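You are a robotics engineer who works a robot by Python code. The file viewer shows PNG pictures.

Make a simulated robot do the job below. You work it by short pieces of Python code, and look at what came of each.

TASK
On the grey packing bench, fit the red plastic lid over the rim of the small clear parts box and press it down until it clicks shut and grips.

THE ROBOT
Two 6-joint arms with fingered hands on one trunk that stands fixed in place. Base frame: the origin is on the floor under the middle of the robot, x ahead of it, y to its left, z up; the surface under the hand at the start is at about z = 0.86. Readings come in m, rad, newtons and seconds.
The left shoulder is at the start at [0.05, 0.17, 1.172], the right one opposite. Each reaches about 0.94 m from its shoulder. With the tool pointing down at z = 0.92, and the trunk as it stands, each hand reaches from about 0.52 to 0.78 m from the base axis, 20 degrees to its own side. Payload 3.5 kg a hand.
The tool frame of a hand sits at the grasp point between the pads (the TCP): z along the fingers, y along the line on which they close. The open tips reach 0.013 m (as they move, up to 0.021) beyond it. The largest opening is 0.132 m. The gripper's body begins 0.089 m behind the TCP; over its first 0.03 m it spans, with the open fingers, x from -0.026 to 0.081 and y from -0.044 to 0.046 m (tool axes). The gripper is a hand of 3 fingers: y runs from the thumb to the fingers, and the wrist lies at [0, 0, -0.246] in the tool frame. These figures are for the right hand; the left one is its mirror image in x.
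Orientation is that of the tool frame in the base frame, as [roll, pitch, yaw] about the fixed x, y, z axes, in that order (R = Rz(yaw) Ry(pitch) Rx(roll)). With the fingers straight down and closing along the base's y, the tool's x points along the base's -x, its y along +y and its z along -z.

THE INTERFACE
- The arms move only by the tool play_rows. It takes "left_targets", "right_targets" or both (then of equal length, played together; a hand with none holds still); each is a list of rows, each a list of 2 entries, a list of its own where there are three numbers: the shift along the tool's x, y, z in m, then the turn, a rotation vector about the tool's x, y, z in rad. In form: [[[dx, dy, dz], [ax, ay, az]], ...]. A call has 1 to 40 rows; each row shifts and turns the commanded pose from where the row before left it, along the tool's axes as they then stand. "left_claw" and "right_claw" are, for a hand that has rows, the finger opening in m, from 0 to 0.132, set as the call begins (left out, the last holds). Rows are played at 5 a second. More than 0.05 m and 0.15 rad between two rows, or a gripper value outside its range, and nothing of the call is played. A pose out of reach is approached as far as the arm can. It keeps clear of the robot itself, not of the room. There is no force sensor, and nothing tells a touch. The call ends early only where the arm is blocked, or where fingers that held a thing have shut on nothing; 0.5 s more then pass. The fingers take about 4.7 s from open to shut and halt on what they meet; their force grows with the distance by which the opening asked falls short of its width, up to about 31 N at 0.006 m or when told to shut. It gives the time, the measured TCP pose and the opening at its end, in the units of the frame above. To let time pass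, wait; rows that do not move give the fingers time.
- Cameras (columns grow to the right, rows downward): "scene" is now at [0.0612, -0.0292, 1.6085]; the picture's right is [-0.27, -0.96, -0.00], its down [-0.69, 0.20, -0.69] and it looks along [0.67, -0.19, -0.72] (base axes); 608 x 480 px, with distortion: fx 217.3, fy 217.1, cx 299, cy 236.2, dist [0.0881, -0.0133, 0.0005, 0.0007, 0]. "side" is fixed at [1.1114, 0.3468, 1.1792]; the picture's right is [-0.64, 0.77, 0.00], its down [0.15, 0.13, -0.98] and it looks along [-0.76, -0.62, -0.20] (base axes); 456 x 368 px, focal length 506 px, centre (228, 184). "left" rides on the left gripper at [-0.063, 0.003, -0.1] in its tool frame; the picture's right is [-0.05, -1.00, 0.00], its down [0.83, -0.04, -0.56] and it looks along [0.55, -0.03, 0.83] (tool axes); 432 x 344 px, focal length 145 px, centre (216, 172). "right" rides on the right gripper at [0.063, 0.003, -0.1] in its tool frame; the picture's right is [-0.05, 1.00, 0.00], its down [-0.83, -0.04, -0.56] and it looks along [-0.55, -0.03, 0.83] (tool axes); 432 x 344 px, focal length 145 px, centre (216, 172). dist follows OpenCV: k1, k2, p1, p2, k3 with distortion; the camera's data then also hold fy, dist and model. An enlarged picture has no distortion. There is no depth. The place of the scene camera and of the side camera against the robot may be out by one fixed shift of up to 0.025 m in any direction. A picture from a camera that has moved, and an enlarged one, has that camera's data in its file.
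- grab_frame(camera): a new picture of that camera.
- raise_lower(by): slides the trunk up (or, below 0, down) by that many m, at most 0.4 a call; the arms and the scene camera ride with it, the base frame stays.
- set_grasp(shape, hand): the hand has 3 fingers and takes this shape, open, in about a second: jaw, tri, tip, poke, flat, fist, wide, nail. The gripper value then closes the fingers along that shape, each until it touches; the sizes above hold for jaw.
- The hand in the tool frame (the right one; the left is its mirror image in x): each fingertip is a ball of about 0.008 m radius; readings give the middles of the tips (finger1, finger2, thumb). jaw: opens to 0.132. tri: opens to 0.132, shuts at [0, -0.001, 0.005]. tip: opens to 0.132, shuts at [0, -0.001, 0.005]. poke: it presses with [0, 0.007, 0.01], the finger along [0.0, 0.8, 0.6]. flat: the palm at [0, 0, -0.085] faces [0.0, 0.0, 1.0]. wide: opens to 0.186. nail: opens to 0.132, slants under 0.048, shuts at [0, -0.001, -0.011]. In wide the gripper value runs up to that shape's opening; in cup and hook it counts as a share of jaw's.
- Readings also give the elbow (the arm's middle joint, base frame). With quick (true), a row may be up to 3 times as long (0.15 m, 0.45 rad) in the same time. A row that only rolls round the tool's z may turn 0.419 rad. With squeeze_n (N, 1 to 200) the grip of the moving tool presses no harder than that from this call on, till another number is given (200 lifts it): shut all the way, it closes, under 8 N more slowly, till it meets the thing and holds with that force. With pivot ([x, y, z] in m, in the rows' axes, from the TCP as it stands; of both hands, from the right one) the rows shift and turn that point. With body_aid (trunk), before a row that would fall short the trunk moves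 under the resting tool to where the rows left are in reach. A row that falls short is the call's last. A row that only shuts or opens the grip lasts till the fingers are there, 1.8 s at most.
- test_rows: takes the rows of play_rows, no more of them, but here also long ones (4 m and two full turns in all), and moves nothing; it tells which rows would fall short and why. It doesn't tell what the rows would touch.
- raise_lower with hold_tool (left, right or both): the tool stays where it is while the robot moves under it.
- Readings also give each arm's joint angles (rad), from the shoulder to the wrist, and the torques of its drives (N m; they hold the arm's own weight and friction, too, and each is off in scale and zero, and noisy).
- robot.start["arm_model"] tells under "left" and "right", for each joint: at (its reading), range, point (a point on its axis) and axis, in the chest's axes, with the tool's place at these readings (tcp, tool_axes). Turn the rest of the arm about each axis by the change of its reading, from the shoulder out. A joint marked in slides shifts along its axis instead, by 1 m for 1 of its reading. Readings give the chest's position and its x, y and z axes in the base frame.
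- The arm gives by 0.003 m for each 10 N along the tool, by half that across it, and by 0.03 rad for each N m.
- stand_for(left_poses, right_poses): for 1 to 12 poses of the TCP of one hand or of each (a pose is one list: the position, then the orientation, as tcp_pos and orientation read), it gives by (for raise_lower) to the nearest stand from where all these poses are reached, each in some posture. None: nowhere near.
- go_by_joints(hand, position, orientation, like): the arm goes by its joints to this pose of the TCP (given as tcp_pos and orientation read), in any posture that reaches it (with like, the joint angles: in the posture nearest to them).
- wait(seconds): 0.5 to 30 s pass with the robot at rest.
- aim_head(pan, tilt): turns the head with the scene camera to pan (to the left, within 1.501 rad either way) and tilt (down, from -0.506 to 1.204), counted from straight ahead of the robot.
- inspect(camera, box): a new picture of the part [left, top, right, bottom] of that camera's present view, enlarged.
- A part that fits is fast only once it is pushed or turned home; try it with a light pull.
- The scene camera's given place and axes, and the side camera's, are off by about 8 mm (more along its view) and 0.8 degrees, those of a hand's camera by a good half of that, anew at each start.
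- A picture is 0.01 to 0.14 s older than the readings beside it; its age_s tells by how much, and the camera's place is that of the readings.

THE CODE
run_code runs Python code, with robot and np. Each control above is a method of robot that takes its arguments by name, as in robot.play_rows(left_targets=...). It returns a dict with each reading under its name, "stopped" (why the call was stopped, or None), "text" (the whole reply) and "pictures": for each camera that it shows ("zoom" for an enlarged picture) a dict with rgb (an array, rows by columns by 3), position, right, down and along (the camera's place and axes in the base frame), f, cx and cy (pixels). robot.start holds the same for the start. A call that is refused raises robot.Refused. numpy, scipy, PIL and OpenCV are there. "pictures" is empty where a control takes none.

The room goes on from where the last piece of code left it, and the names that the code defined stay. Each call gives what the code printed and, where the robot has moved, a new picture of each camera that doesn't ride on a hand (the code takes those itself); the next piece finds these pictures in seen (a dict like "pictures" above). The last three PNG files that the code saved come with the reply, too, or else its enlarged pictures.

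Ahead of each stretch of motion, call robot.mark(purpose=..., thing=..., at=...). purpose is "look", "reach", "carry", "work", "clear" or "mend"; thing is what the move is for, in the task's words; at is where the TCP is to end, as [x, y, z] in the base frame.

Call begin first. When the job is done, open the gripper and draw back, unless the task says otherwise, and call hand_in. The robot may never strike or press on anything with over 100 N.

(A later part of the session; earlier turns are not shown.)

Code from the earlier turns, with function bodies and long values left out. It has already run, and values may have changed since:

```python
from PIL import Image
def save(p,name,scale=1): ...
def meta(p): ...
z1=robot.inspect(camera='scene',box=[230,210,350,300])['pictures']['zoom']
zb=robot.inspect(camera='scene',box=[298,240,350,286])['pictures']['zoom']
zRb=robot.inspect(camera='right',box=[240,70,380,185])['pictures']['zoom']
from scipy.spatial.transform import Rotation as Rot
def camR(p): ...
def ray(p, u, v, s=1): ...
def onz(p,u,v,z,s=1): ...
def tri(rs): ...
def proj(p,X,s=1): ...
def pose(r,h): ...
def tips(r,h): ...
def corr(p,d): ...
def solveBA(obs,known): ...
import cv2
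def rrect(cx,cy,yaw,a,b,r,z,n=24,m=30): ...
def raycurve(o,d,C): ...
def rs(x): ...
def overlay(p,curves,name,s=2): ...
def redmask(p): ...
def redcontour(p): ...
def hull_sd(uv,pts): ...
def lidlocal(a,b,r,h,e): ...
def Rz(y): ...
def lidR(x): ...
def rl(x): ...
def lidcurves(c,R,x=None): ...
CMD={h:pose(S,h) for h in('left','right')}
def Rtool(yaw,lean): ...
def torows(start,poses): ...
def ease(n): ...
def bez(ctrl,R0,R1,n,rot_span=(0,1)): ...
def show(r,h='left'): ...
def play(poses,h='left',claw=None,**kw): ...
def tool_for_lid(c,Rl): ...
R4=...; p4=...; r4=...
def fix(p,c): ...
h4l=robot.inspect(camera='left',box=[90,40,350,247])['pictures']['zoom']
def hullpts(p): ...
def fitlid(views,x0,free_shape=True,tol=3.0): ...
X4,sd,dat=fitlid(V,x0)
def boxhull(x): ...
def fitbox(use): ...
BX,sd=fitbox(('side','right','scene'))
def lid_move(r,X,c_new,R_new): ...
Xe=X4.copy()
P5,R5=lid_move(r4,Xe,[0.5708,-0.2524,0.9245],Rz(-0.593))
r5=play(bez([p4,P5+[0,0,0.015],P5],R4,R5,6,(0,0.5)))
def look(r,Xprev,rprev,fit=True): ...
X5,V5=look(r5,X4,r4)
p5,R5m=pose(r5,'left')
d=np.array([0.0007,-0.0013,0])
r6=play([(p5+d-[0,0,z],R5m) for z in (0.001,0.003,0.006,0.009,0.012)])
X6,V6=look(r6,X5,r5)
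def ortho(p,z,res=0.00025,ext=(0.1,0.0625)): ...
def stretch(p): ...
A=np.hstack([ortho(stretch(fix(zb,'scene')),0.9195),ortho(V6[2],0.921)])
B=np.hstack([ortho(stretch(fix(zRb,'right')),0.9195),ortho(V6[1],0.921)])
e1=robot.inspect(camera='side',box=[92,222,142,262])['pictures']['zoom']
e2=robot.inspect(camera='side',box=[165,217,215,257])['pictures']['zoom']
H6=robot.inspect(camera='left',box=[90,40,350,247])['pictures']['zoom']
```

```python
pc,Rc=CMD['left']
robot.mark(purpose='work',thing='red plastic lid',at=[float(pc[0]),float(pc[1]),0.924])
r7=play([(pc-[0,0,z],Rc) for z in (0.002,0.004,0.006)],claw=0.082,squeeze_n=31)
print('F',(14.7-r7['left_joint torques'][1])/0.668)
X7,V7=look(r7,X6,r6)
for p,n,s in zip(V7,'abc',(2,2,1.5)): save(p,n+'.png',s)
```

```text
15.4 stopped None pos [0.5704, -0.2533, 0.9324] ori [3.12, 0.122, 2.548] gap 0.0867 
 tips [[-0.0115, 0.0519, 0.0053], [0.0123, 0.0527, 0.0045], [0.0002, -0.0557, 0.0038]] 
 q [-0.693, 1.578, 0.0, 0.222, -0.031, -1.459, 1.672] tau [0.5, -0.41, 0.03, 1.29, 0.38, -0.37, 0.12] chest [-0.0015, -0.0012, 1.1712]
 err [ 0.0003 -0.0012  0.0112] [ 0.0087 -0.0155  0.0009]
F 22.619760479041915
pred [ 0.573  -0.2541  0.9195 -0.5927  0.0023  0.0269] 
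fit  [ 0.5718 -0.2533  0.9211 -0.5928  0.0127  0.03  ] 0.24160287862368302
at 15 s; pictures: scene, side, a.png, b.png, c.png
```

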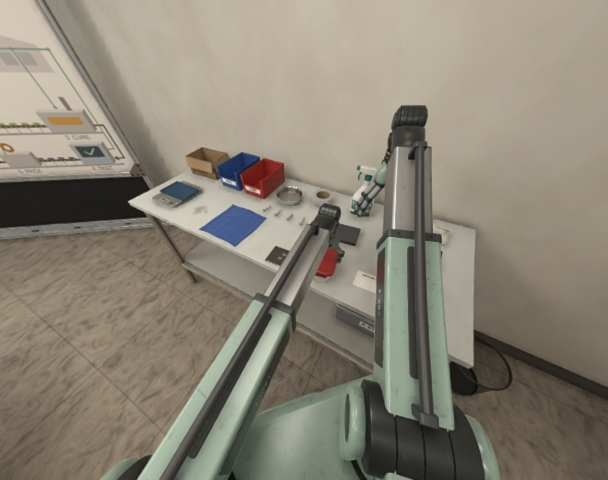

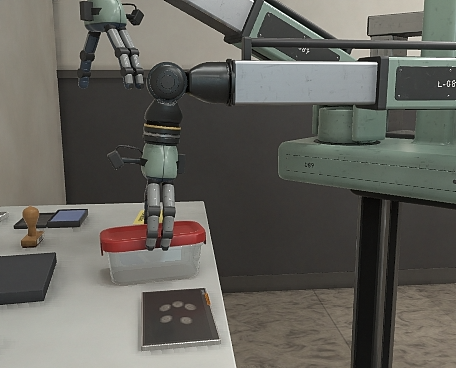

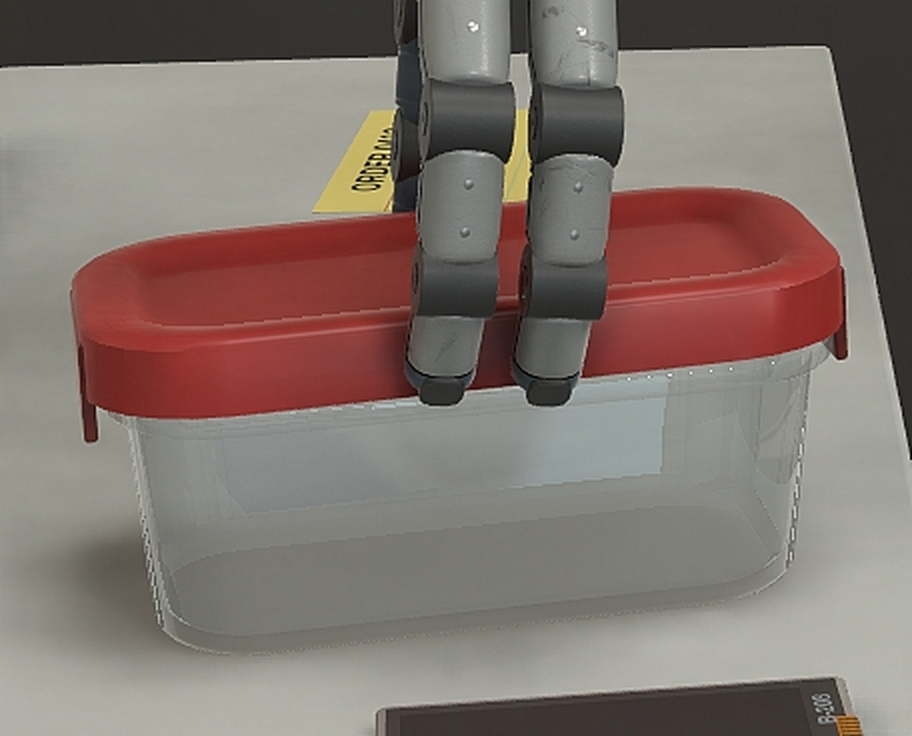

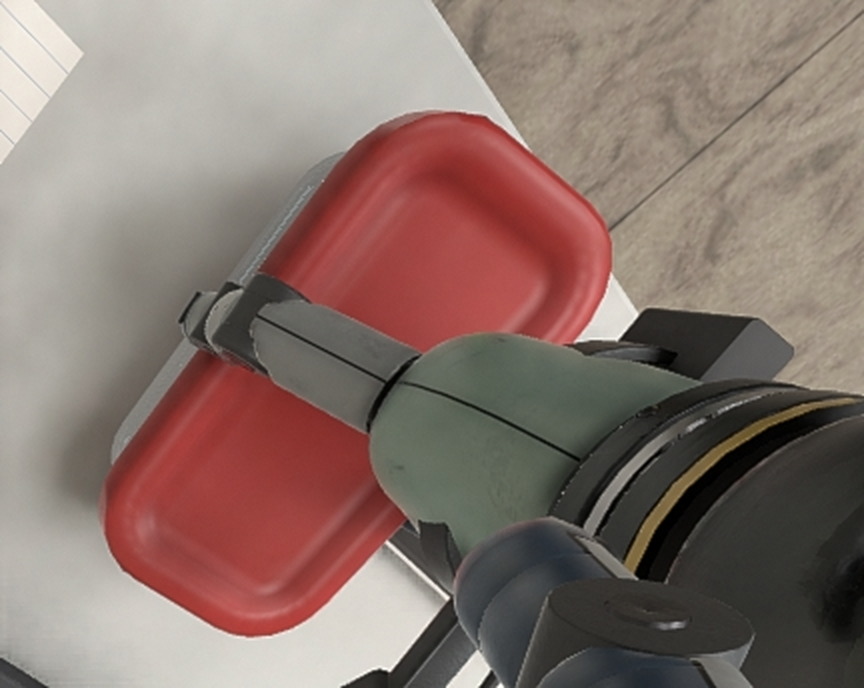

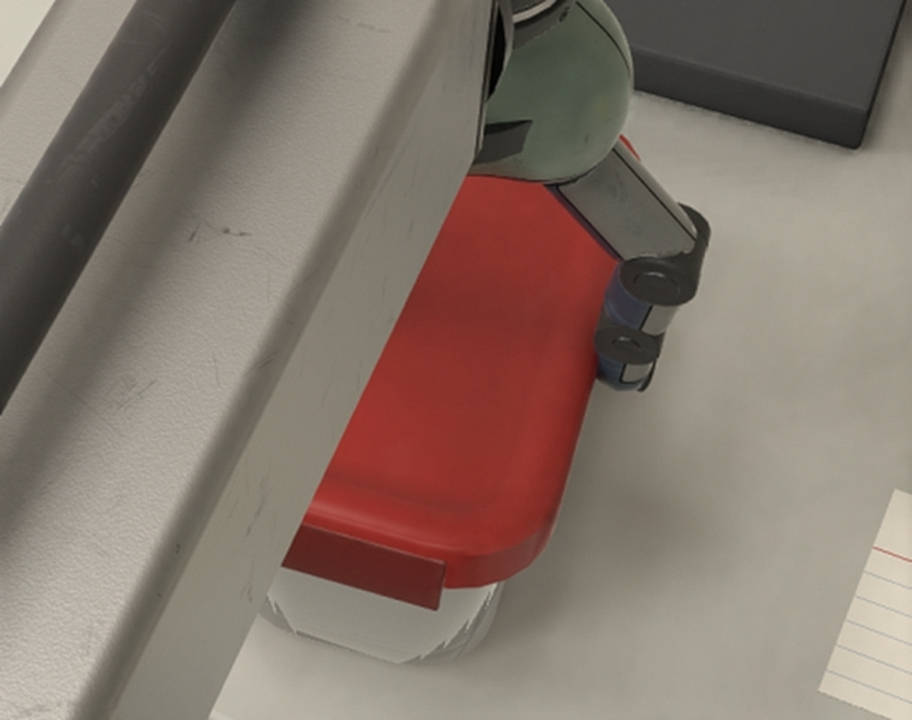

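```python
pc,Rc=CMD['left']
RB=Rz(BX[2])
sh=RB@[-0.0011,0.0009,0]
robot.mark(purpose='work',thing='red plastic lid',at=[float(v) for v in pc+sh+[0,0,0.0142]])
r8=play([(pc+[0,0,0.005],Rc),(pc+[0,0,0.011],Rc),(pc+[0,0,0.0142],Rc),(pc+sh+[0,0,0.0142],Rc)])
print('F',(14.7-r8['left_joint torques'][1])/0.668)
X8,V8=look(r8,X7,r7)
def rel(X): return RB.T@(X[[0,1,8]]-BX[[0,1,6]])*1000
print(rel(X5),rel(X6),rel(X7),rel(X8))
def ends(name='b.png'):
    e1=robot.inspect(camera='side',box=[92,222,142,262])['pictures']['zoom'];e2=robot.inspect(camera='side',box=[165,217,215,257])['pictures']['zoom']
    save({'rgb':np.hstack([e1['rgb'],e2['rgb']])},name,1.7);return e1,e2
save(V8[0],'a.png',2);E8=ends()
Image.fromarray(np.hstack([ortho(V8[2],X8[8]),ortho(V8[1],X8[8])])).save('c.png')
```

```text
16.7 stopped None pos [0.5698, -0.2524, 0.9345] ori [3.136, 0.113, 2.551] gap 0.087 
 tips [[-0.0118, 0.0528, 0.0049], [0.0123, 0.0527, 0.0045], [0.0002, -0.0557, 0.0038]] 
 q [-0.686, 1.583, 0.0, 0.222, -0.017, -1.471, 1.667] tau [0.55, 14.67, 0.15, 0.13, 0.07, 0.18, -0.02] chest [-0.0003, -0.0009, 1.1702]
 err [ 0.0001 -0.0017 -0.0009] [0.0006 0.0008 0.002 ]
F 0.044910179640717605
pred [ 0.571  -0.2525  0.9231 -0.592   0.0217  0.0141] 
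fit  [ 0.5707 -0.2515  0.9215 -0.5919  0.0123  0.0106] 0.23388720828354567
[-1.2342  0.5144  2.183 ] [ 0.6965 -0.1443 -0.745 ] [ 1.2957 -0.2386 -1.0353] [-0.6308  0.5666 -0.6084]
at 17 s; pictures: scene, side, a.png, b.png, c.png
```

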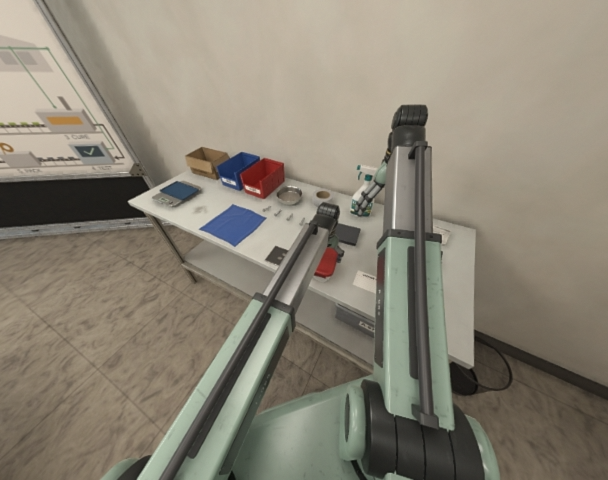

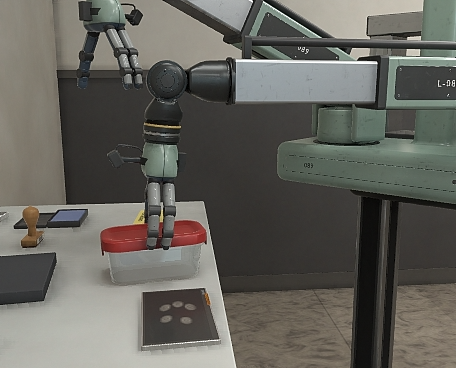

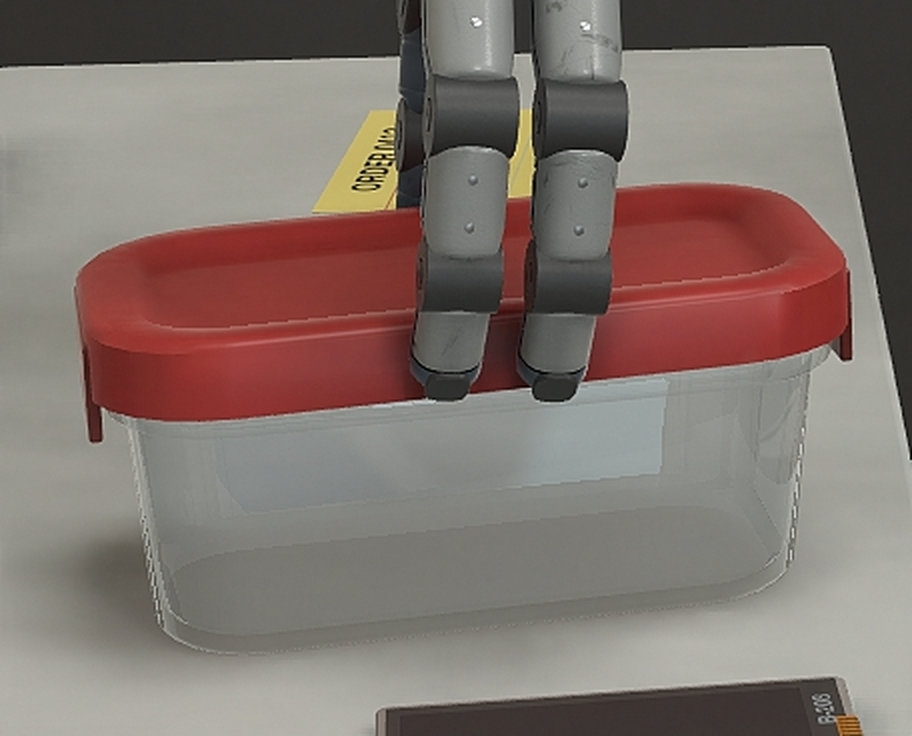

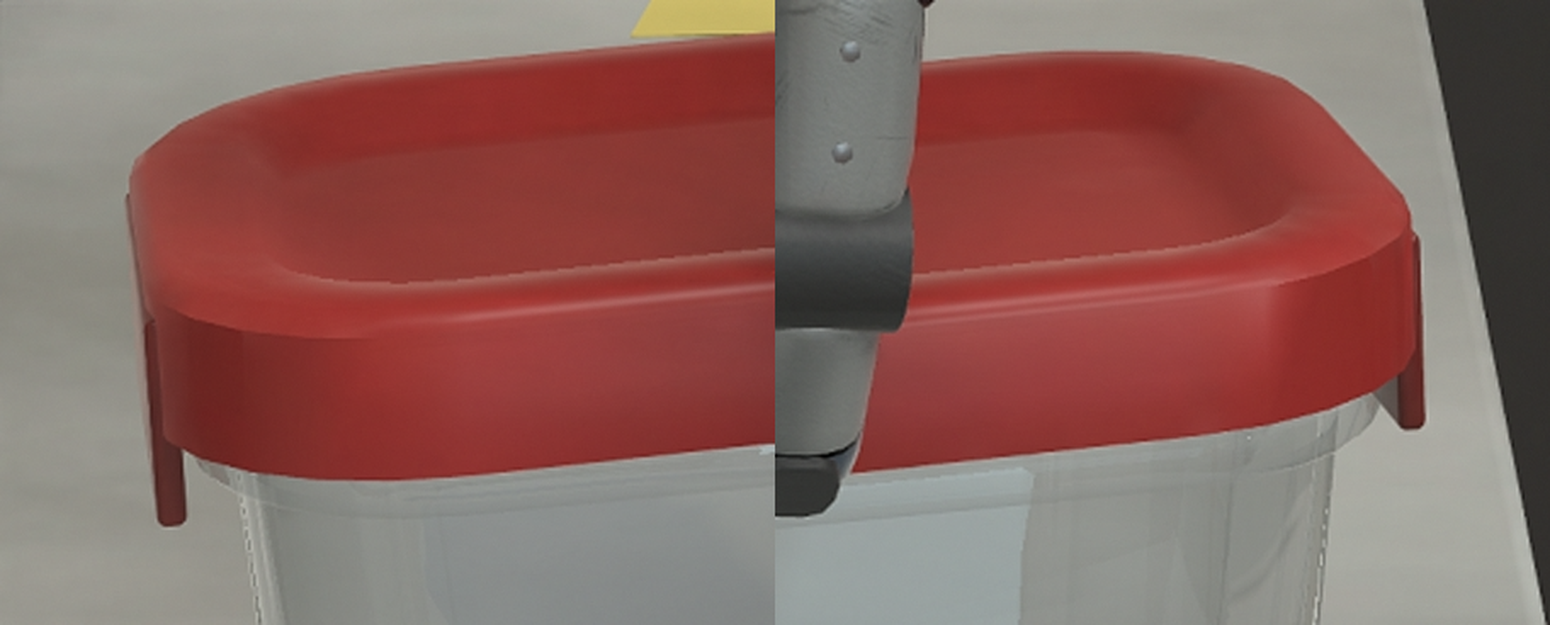

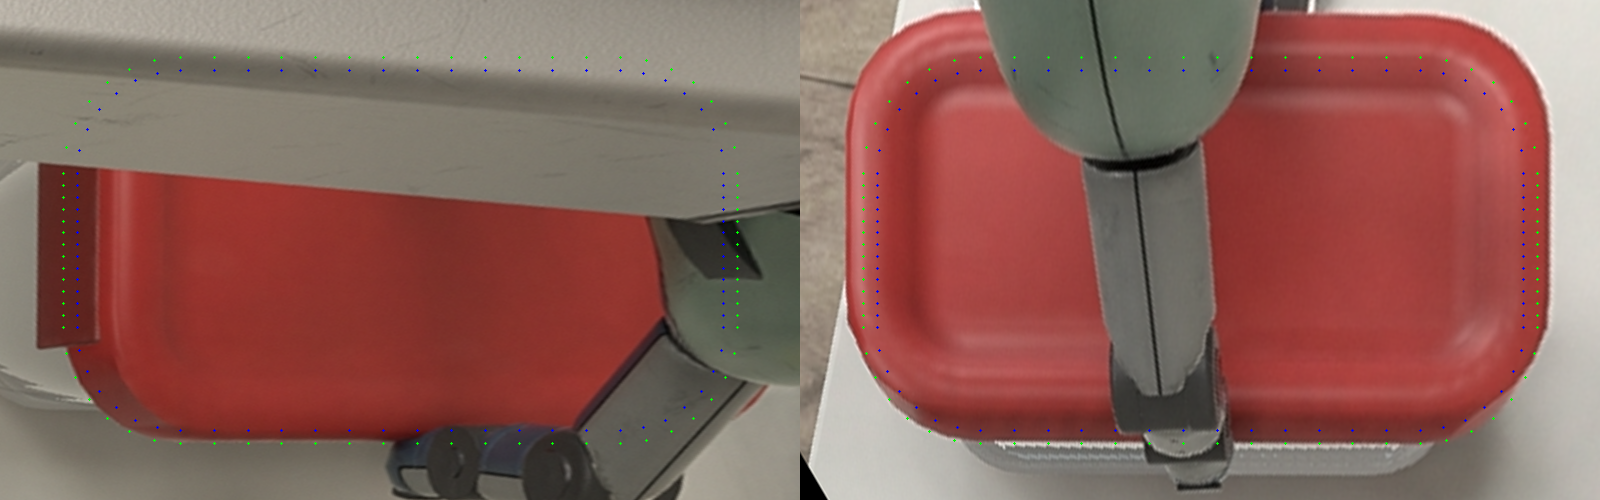

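```python
pc,Rc=CMD['left']
Rn=Rot.from_rotvec(RB@[-0.004,-0.008,0]).as_matrix()@Rc
robot.mark(purpose='work',thing='red plastic lid',at=[float(pc[0]),float(pc[1]),0.924])
r9=play([(pc-[0,0,z],Rn) for z in (0.002,0.004,0.006)])
print('F',(14.7-r9['left_joint torques'][1])/0.668)
X9,V9=look(r9,X8,r8);print(rel(X9))
save(V9[0],'a.png',2);E9=ends()
Image.fromarray(np.hstack([ortho(V9[2],X9[8]),ortho(V9[1],X9[8])])).save('c.png')
```

```text
17.8 stopped None pos [0.57, -0.2517, 0.9283] ori [3.141, 0.115, 2.548] gap 0.087 
 tips [[-0.0118, 0.0528, 0.0049], [0.0123, 0.0527, 0.0045], [0.0002, -0.0557, 0.0038]] 
 q [-0.684, 1.574, 0.0, 0.22, -0.009, -1.457, 1.663] tau [0.69, 14.77, 0.47, 0.3, 0.01, 0.21, 0.02] chest [-0.0003, -0.0009, 1.1703]
 err [ 0.0003 -0.001  -0.0011] [ 0.0031  0.0064 -0.0016]
F -0.10479041916167707
pred [ 0.5709 -0.2509  0.9153 -0.5955  0.0103  0.0057] 
fit  [ 0.5705 -0.2516  0.9157 -0.5926  0.0102  0.003 ] 0.22600300665670114
[-0.6899  0.3991 -6.4056]
at 18 s; pictures: scene, side, a.png, b.png, c.png
```

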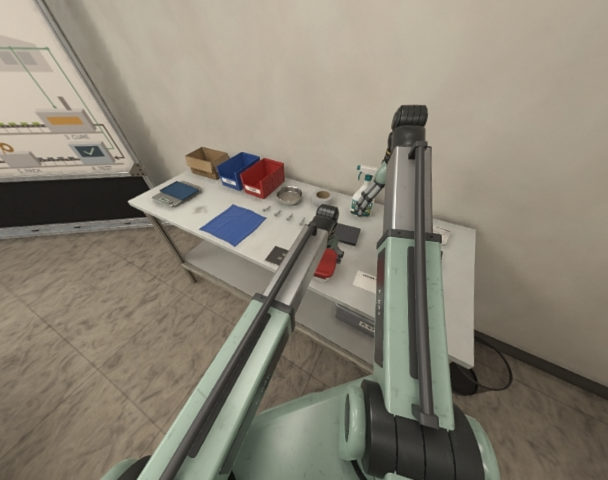

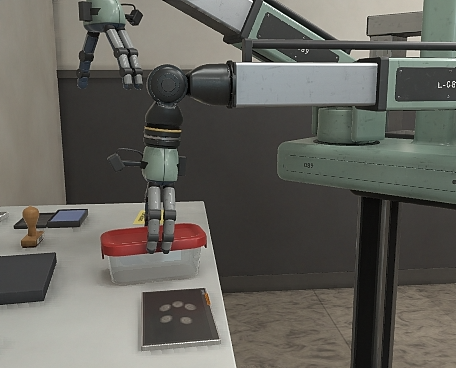

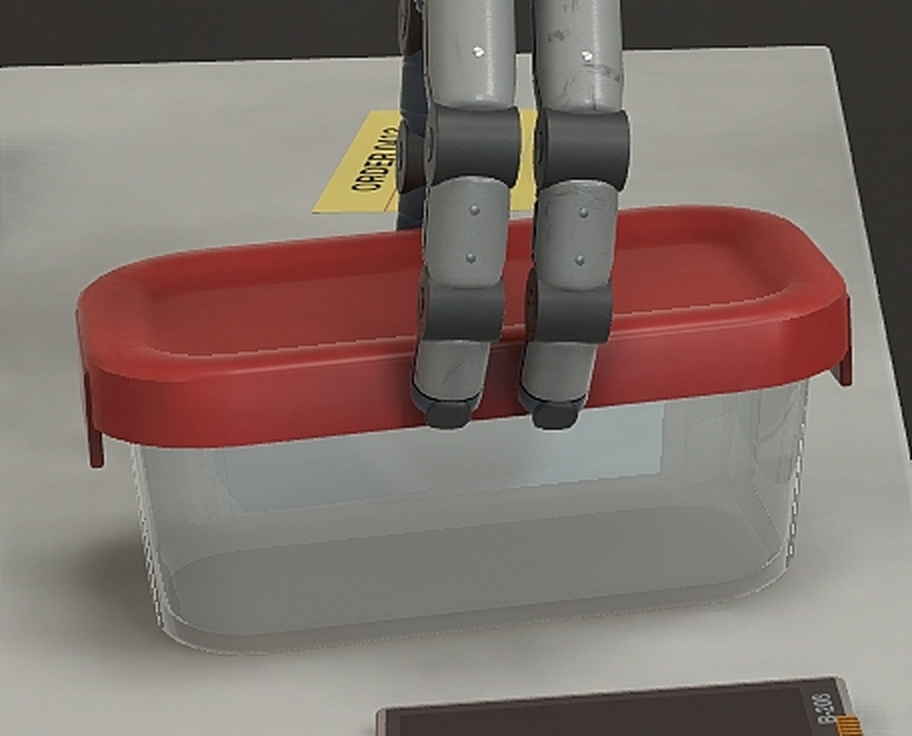

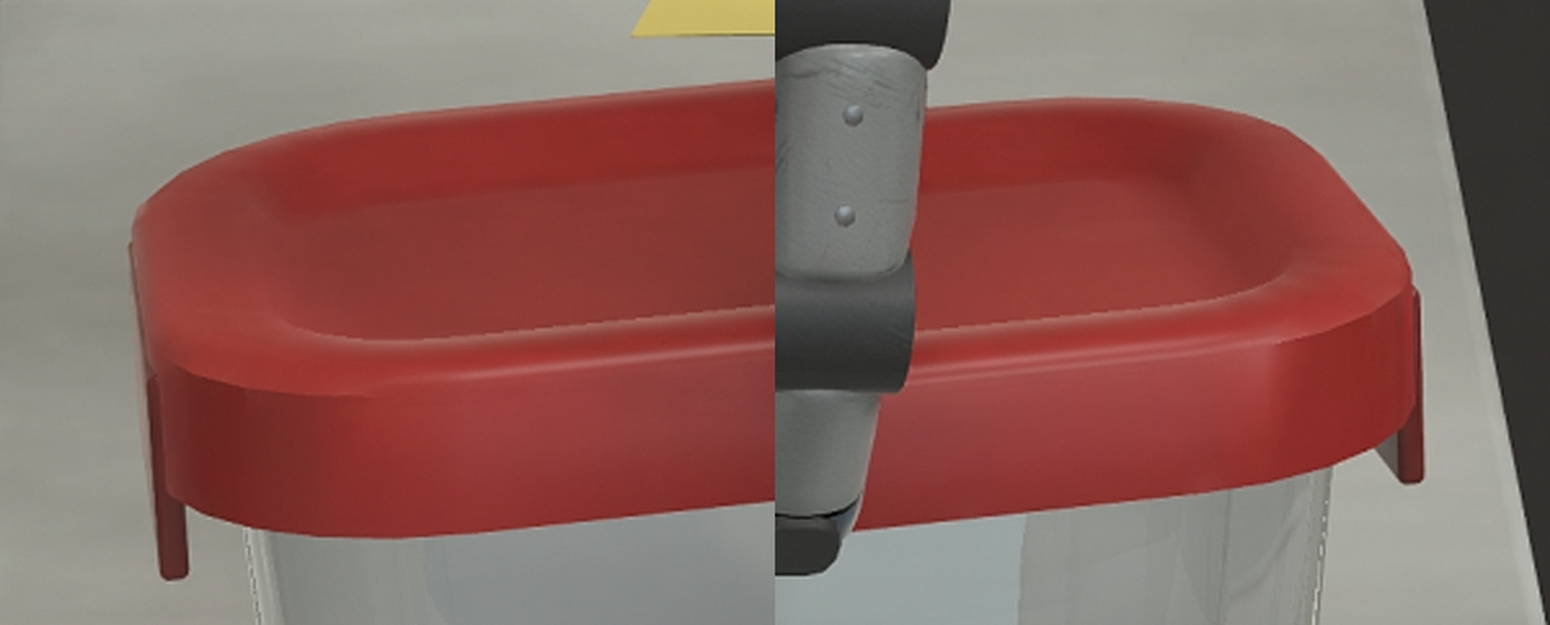

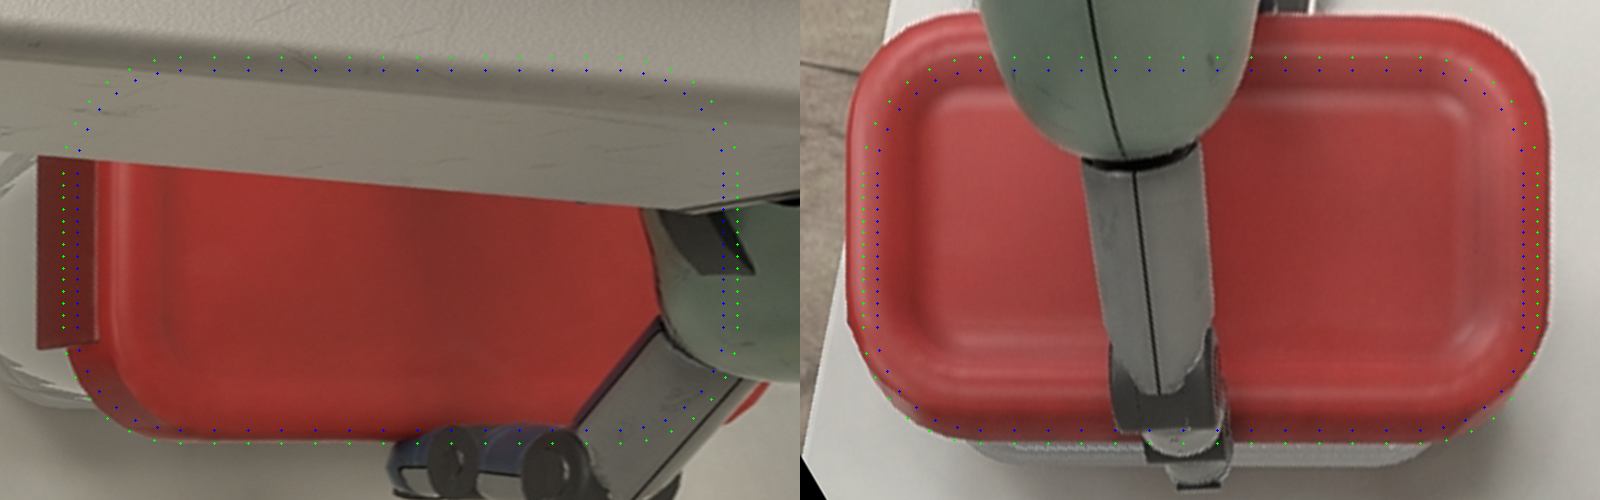

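```python
pc,Rc=CMD['left']
Rn=Rot.from_rotvec(RB@[-0.002,-0.008,0]).as_matrix()@Rc
robot.mark(purpose='work',thing='red plastic lid',at=[float(pc[0]),float(pc[1]),0.920])
r10=play([(pc-[0,0,z],Rn) for z in (0.003,0.006,0.009,0.011)])
print('F',(14.7-r10['left_joint torques'][1])/0.668)
X10,V10=look(r10,X9,r9);print(rel(X10))
save(V10[0],'a.png',2);E10=ends()
```

```text
18.9 stopped None pos [0.5698, -0.251, 0.9237] ori [-3.14, 0.128, 2.55] gap 0.0869 
 tips [[-0.0118, 0.0528, 0.0049], [0.0123, 0.0527, 0.0045], [0.0002, -0.0557, 0.0038]] 
 q [-0.684, 1.566, 0.0, 0.218, -0.012, -1.438, 1.665] tau [-0.11, 5.36, 0.37, -0.89, 0.03, -0.49, 0.09] chest [-0.0006, 0.0002, 1.1718]
 err [ 0.0001 -0.0003  0.0053] [0.0002 0.0023 0.0001]
F 13.982035928143711
pred [ 0.5705 -0.2511  0.9111 -0.5908 -0.0028  0.0008] 
fit  [ 0.5712 -0.2519  0.9122 -0.592  -0.0026 -0.0002] 0.23252453619598829
[ 0.005   0.5483 -9.9264]
at 19 s; pictures: scene, side, a.png, b.png
```

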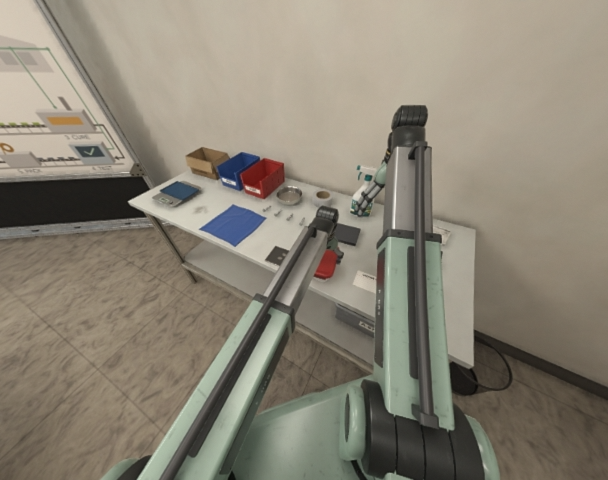

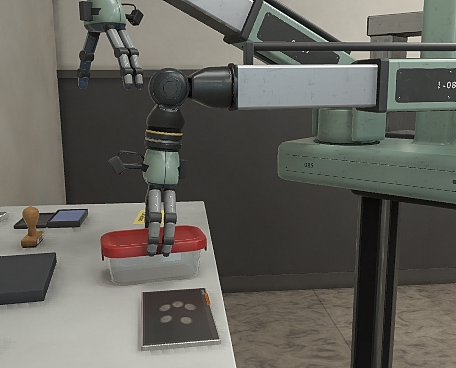

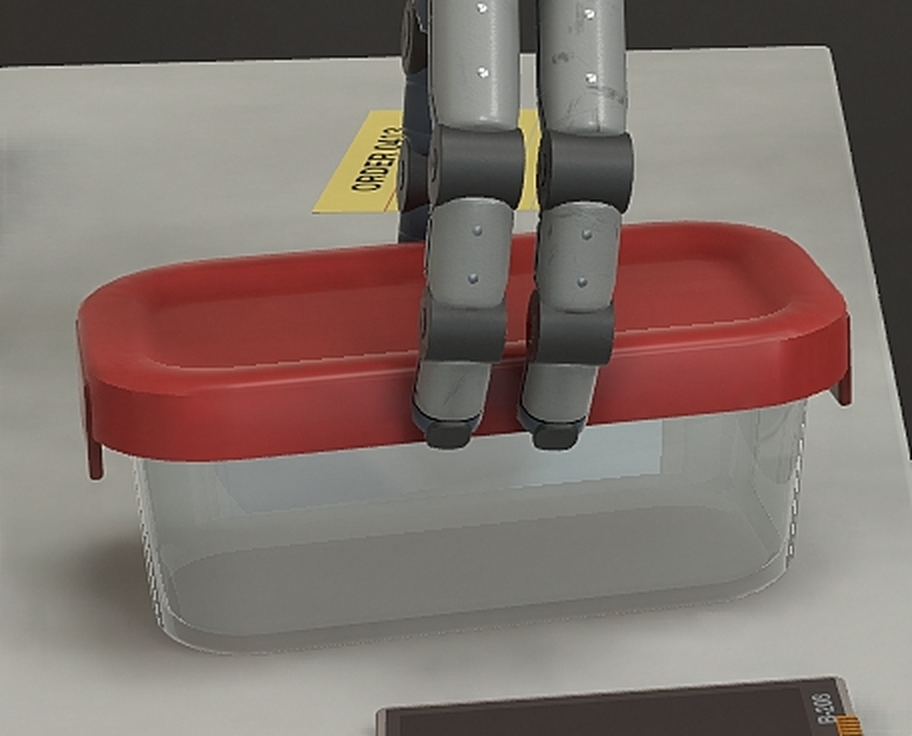

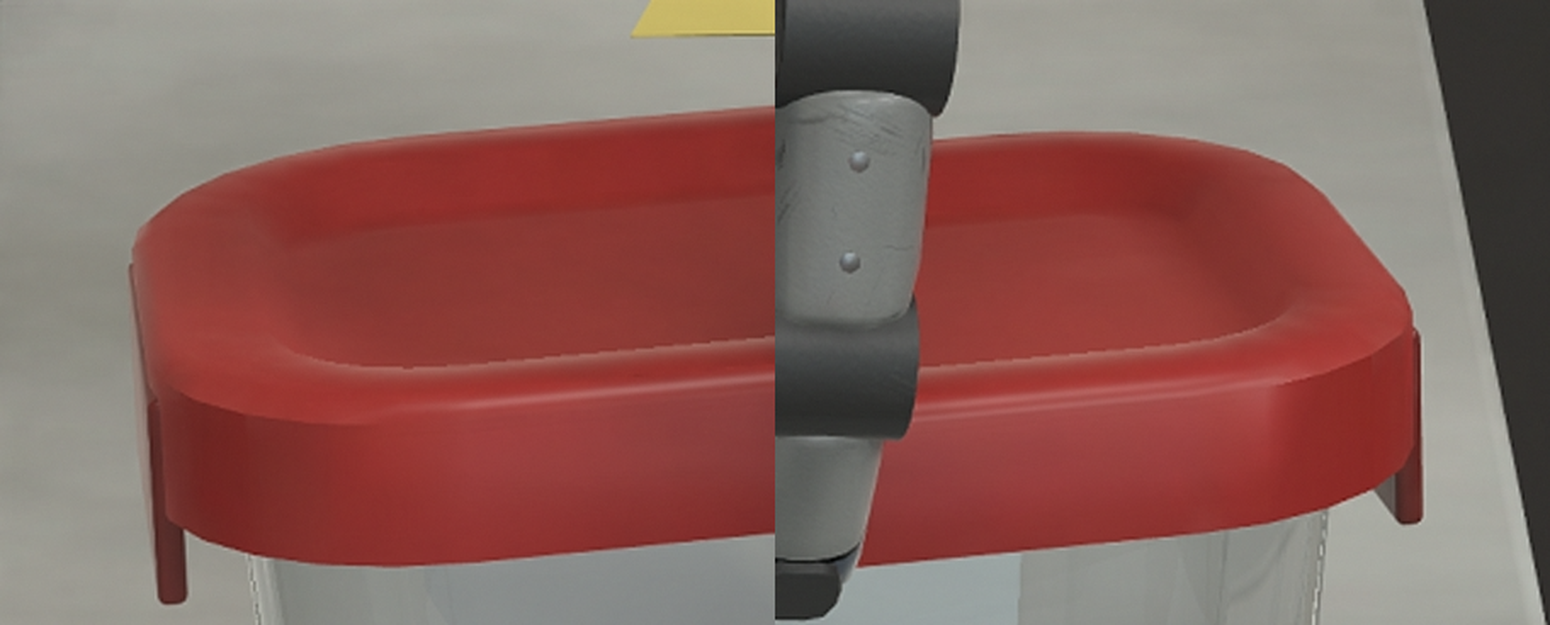

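```python
pc,Rc=CMD['left']
r11=play([(pc-[0,0,z],Rc) for z in (0.002,0.0045,0.007)])
print('F',(14.7-r11['left_joint torques'][1])/0.668)
X11,V11=look(r11,X10,r10);print(rel(X11));print((tips(r11,'left')-X11[[0,1,8]])@lidR(X11))
save(V11[0],'a.png',2);E11=ends()
```

```text
19.7 stopped None pos [0.5704, -0.2524, 0.9228] ori [3.14, 0.133, 2.55] gap 0.0869 
 tips [[-0.0118, 0.0528, 0.0049], [0.0126, 0.0526, 0.0041], [0.0002, -0.0557, 0.0038]] 
 q [-0.686, 1.562, 0.0, 0.218, -0.014, -1.431, 1.665] tau [-0.66, -2.73, 0.14, -1.37, 0.24, -0.97, 0.09] chest [-0.0014, 0.0001, 1.1732]
 err [ 0.0007 -0.0017  0.0114] [-0.     -0.0036  0.0005]
F 26.092814371257482
pred [ 0.5719 -0.2533  0.9113 -0.5916 -0.0076  0.003 ] 
fit  [ 0.5715 -0.2522  0.9121 -0.5924 -0.0032 -0.0009] 0.2611179844578875
[  0.439    0.4969 -10.0296]
[[ 0.0115  0.052   0.0075]
 [-0.0128  0.0518  0.0052]
 [-0.0004 -0.0565  0.0068]]
at 20 s; pictures: scene, side, a.png, b.png
```

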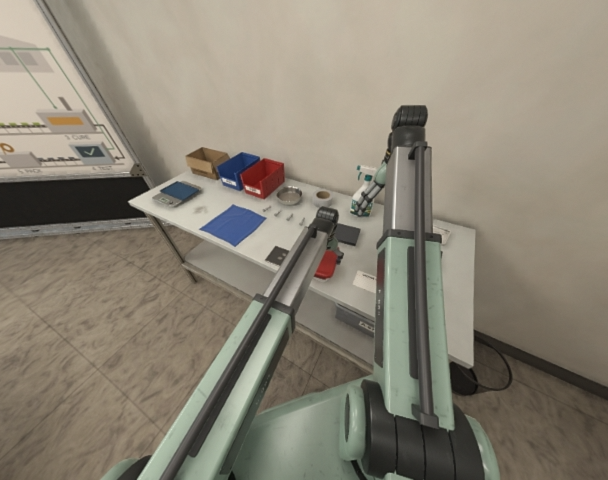

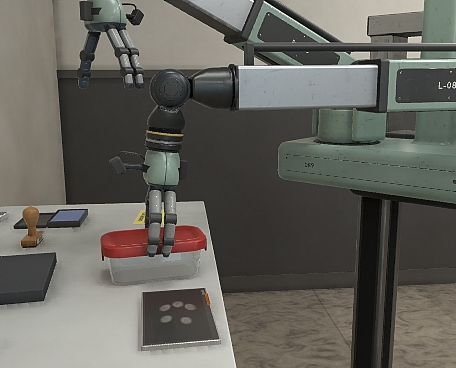

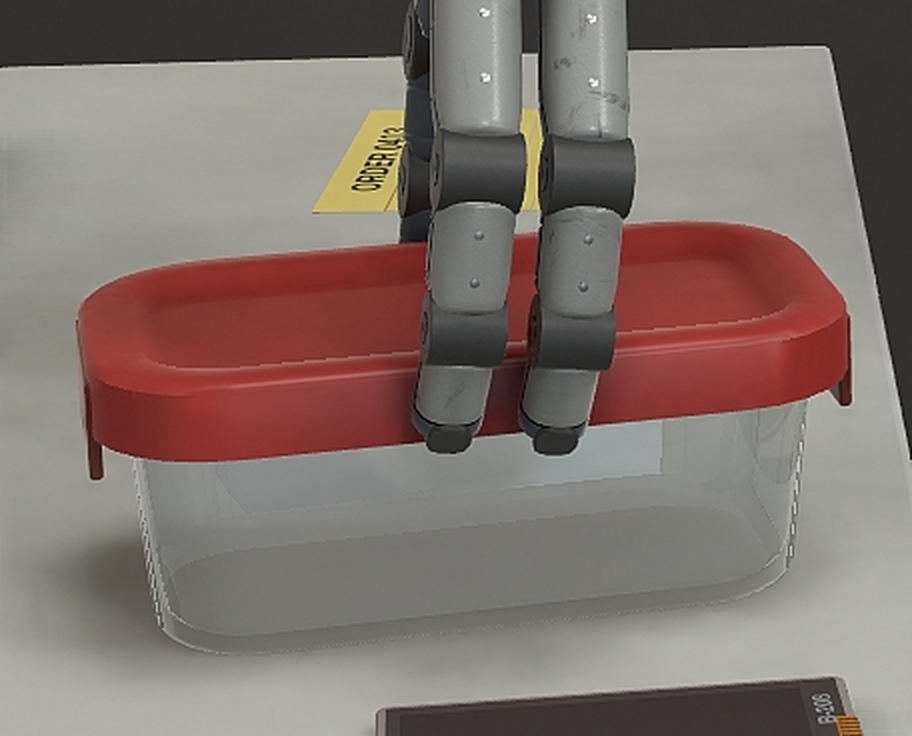

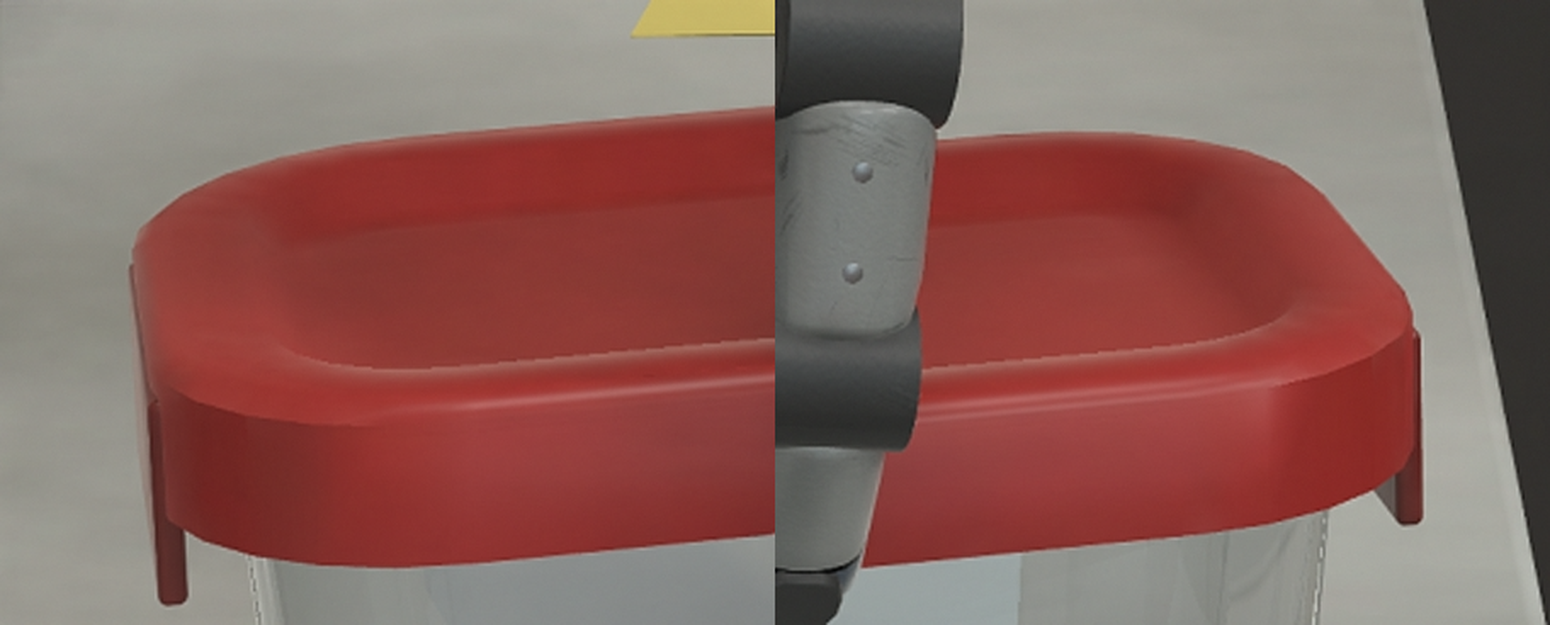

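```python
pc,Rc=CMD['left'];Ppress=pc.copy()
robot.mark(purpose='work',thing='red plastic lid',at=[float(pc[0]),float(pc[1]),float(pc[2]+0.019)])
r12=play([(pc+[0,0,z],Rc) for z in (0.004,0.009,0.013,0.016,0.018,0.019)])
print('F',(14.7-r12['left_joint torques'][1])/0.668)
X12,V12=look(r12,X11,r11);print(rel(X12))
save(V12[0],'a.png',2)
save({'rgb':np.vstack([V11[0]['rgb'][90:350],V12[0]['rgb'][90:350]])},'b.png',2)
```

```text
21.4 stopped None pos [0.5702, -0.2512, 0.9302] ori [3.14, 0.124, 2.55] gap 0.0873 
 tips [[-0.0118, 0.0524, 0.0048], [0.0117, 0.052, 0.0053], [0.0002, -0.0557, 0.0038]] 
 q [-0.686, 1.576, 0.0, 0.218, -0.012, -1.452, 1.665] tau [0.86, 15.29, 0.45, 0.05, -0.04, 0.24, 0.04] chest [0.0001, -0.0015, 1.1729]
 err [ 0.0005 -0.0005 -0.0002] [0.005  0.0039 0.0005]
F -0.8832335329341314
pred [ 0.5712 -0.2509  0.9195 -0.5924  0.0058 -0.0009] 
fit  [ 0.5706 -0.252   0.9171 -0.5922 -0.0003 -0.0024] 0.23055626459413664
[-0.4579  0.1752 -4.954 ]
at 21 s; pictures: scene, side, a.png, b.png
```

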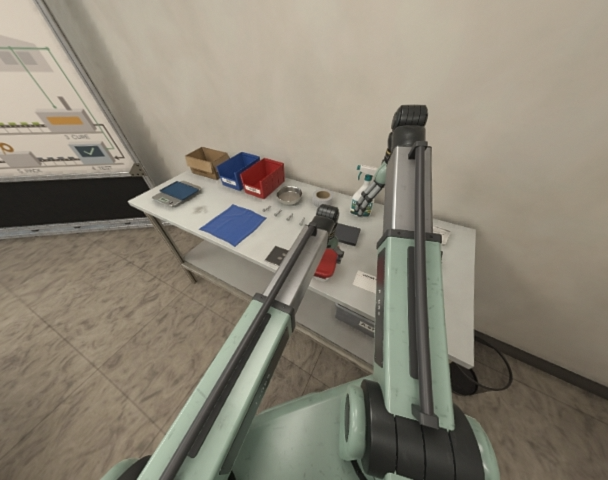

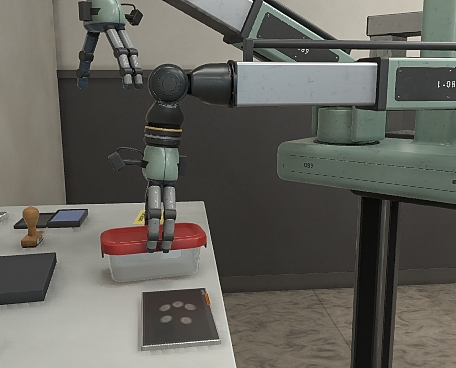

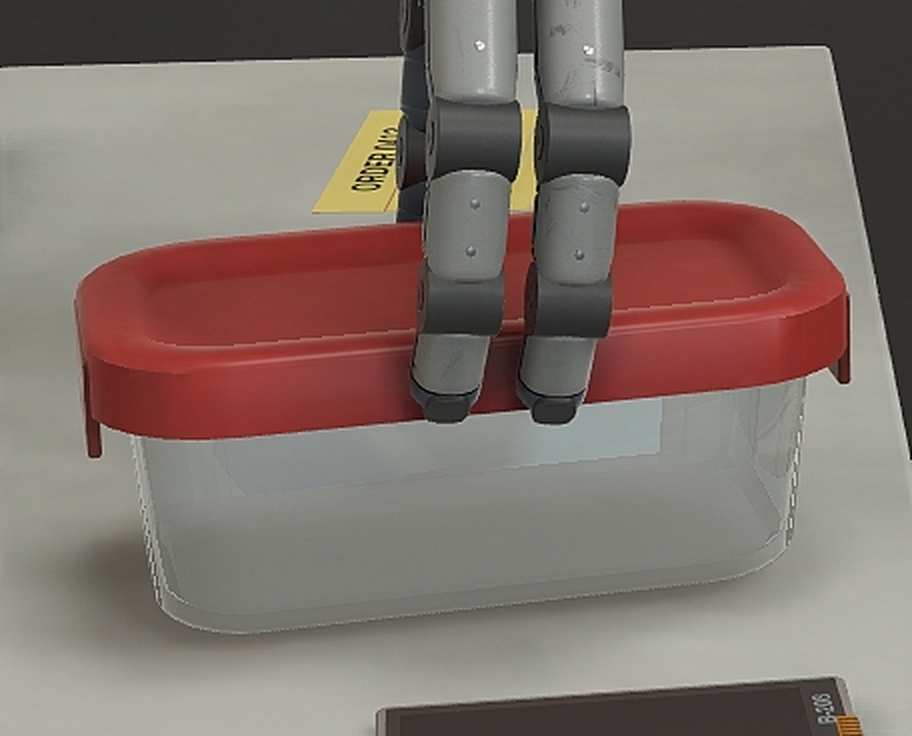

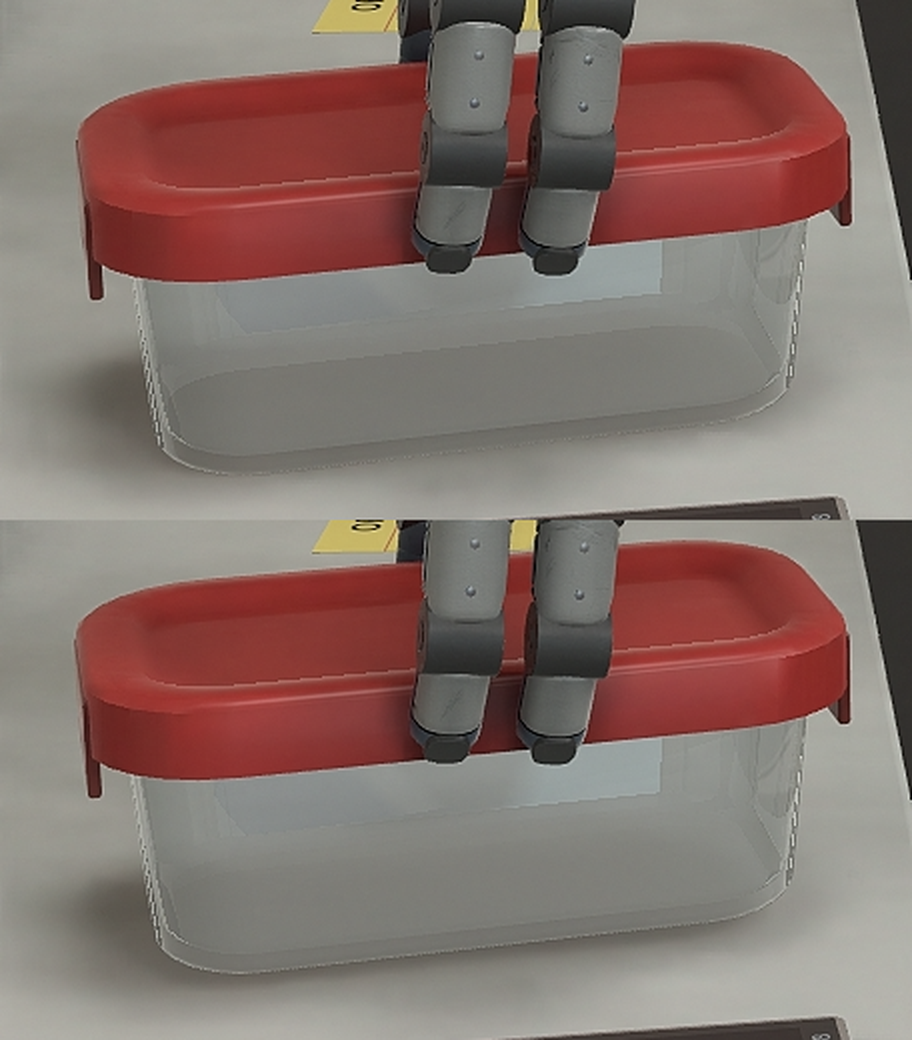

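```python
pc,Rc=CMD['left']
Pd=pc-[0,0,0.0058]
Pe=Pd+[-0.015,0.085,0.13]
back=bez([Pd,Pd+[0,0,0.11],Pe],Rc,Rc,9)
robot.mark(purpose='carry',thing='small clear parts box',at=[float(v) for v in Pd])
r13=play([(pc-[0,0,z],Rc) for z in (0.002,0.0045,0.0058)])
F=(14.7-r13['left_joint torques'][1])/0.668
X13,V13=look(r13,X12,r12);print('F',F,rel(X13))
t=robot.test_rows(left_targets=torows(CMD['left'],back));print(t['text'])
if rel(X13)[2]<-9.3 and 'every row is in reach' in t['text']:
    robot.mark(purpose='clear',thing='red plastic lid',at=[float(v) for v in Pe])
    r14=play([CMD['left']],claw=0.122)
    if r14['left_finger_gap']>0.11:
        r15=play(back)
        X15,V15=look(r15,X13,r15);print(rel(X15))
        for p,n,s in zip(V15,'ab',(2,2)): save(p,n+'.png',s)
        save({'rgb':np.hstack([z1['rgb'],robot.inspect(camera='scene',box=[230,210,350,300])['pictures']['zoom']['rgb']])},'c.png',1.2)
```

```text
22.4 stopped None pos [0.5703, -0.2521, 0.9257] ori [3.14, 0.124, 2.55] gap 0.0873 
 tips [[-0.0118, 0.0524, 0.0048], [0.0117, 0.052, 0.0053], [0.0002, -0.0557, 0.0038]] 
 q [-0.686, 1.567, 0.0, 0.218, -0.012, -1.445, 1.665] tau [0.76, 14.74, 0.27, -0.37, -0.09, 0.2, 0.08] chest [0.0, -0.0015, 1.173]
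 err [ 0.0006 -0.0014  0.0011] [0.005  0.0039 0.0005]
pred [ 0.5707 -0.2529  0.9126 -0.5922 -0.0003 -0.0024] 
fit  [ 0.5706 -0.252   0.9123 -0.5923 -0.0014 -0.0017] 0.23021772374911126
F -0.059880239520959465 [-0.4344  0.1587 -9.7988]
every row is in reach
left fingertips at the last pose, as now bent (base frame): [[0.594, -0.13, 1.051], [0.575, -0.117, 1.047], [0.524, -0.213, 1.05]]
23.8 stopped None pos [0.5703, -0.2519, 0.9252] ori [3.14, 0.124, 2.55] gap 0.1225 
 tips [[-0.0121, 0.0688, 0.0041], [0.0123, 0.0683, 0.0053], [-0.0005, -0.0697, 0.0037]] 
 q [-0.686, 1.567, 0.0, 0.218, -0.012, -1.443, 1.665] tau [-0.06, 15.12, 0.15, -0.38, 0.05, 0.09, 0.02] chest [0.0, -0.0015, 1.1729]
 err [ 0.0006 -0.0012  0.0006] [0.005  0.0039 0.0005]
25.9 stopped None pos [0.5558, -0.1666, 1.0542] ori [3.14, 0.124, 2.55] gap 0.1225 
 tips [[-0.0121, 0.0693, 0.006], [0.0123, 0.0683, 0.0053], [-0.0005, -0.0697, 0.0037]] 
 q [-0.588, 1.789, 0.0, 0.169, 0.0, -1.663, 1.567] tau [0.27, 14.26, 0.55, 5.62, 0.0, 0.07, -0.02] chest [0.0, -0.0013, 1.1729]
 err [ 0.0011 -0.0009 -0.0004] [0.005  0.0039 0.0005]
pred [ 0.5706 -0.252   0.9123 -0.5923 -0.0014 -0.0017] 
fit  [ 0.5707 -0.2519  0.9123 -0.591  -0.0025 -0.0022] 0.4227972578572601
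[-0.3686  0.2785 -9.759 ]
at 26 s; pictures: scene, side, a.png, b.png, c.png
```

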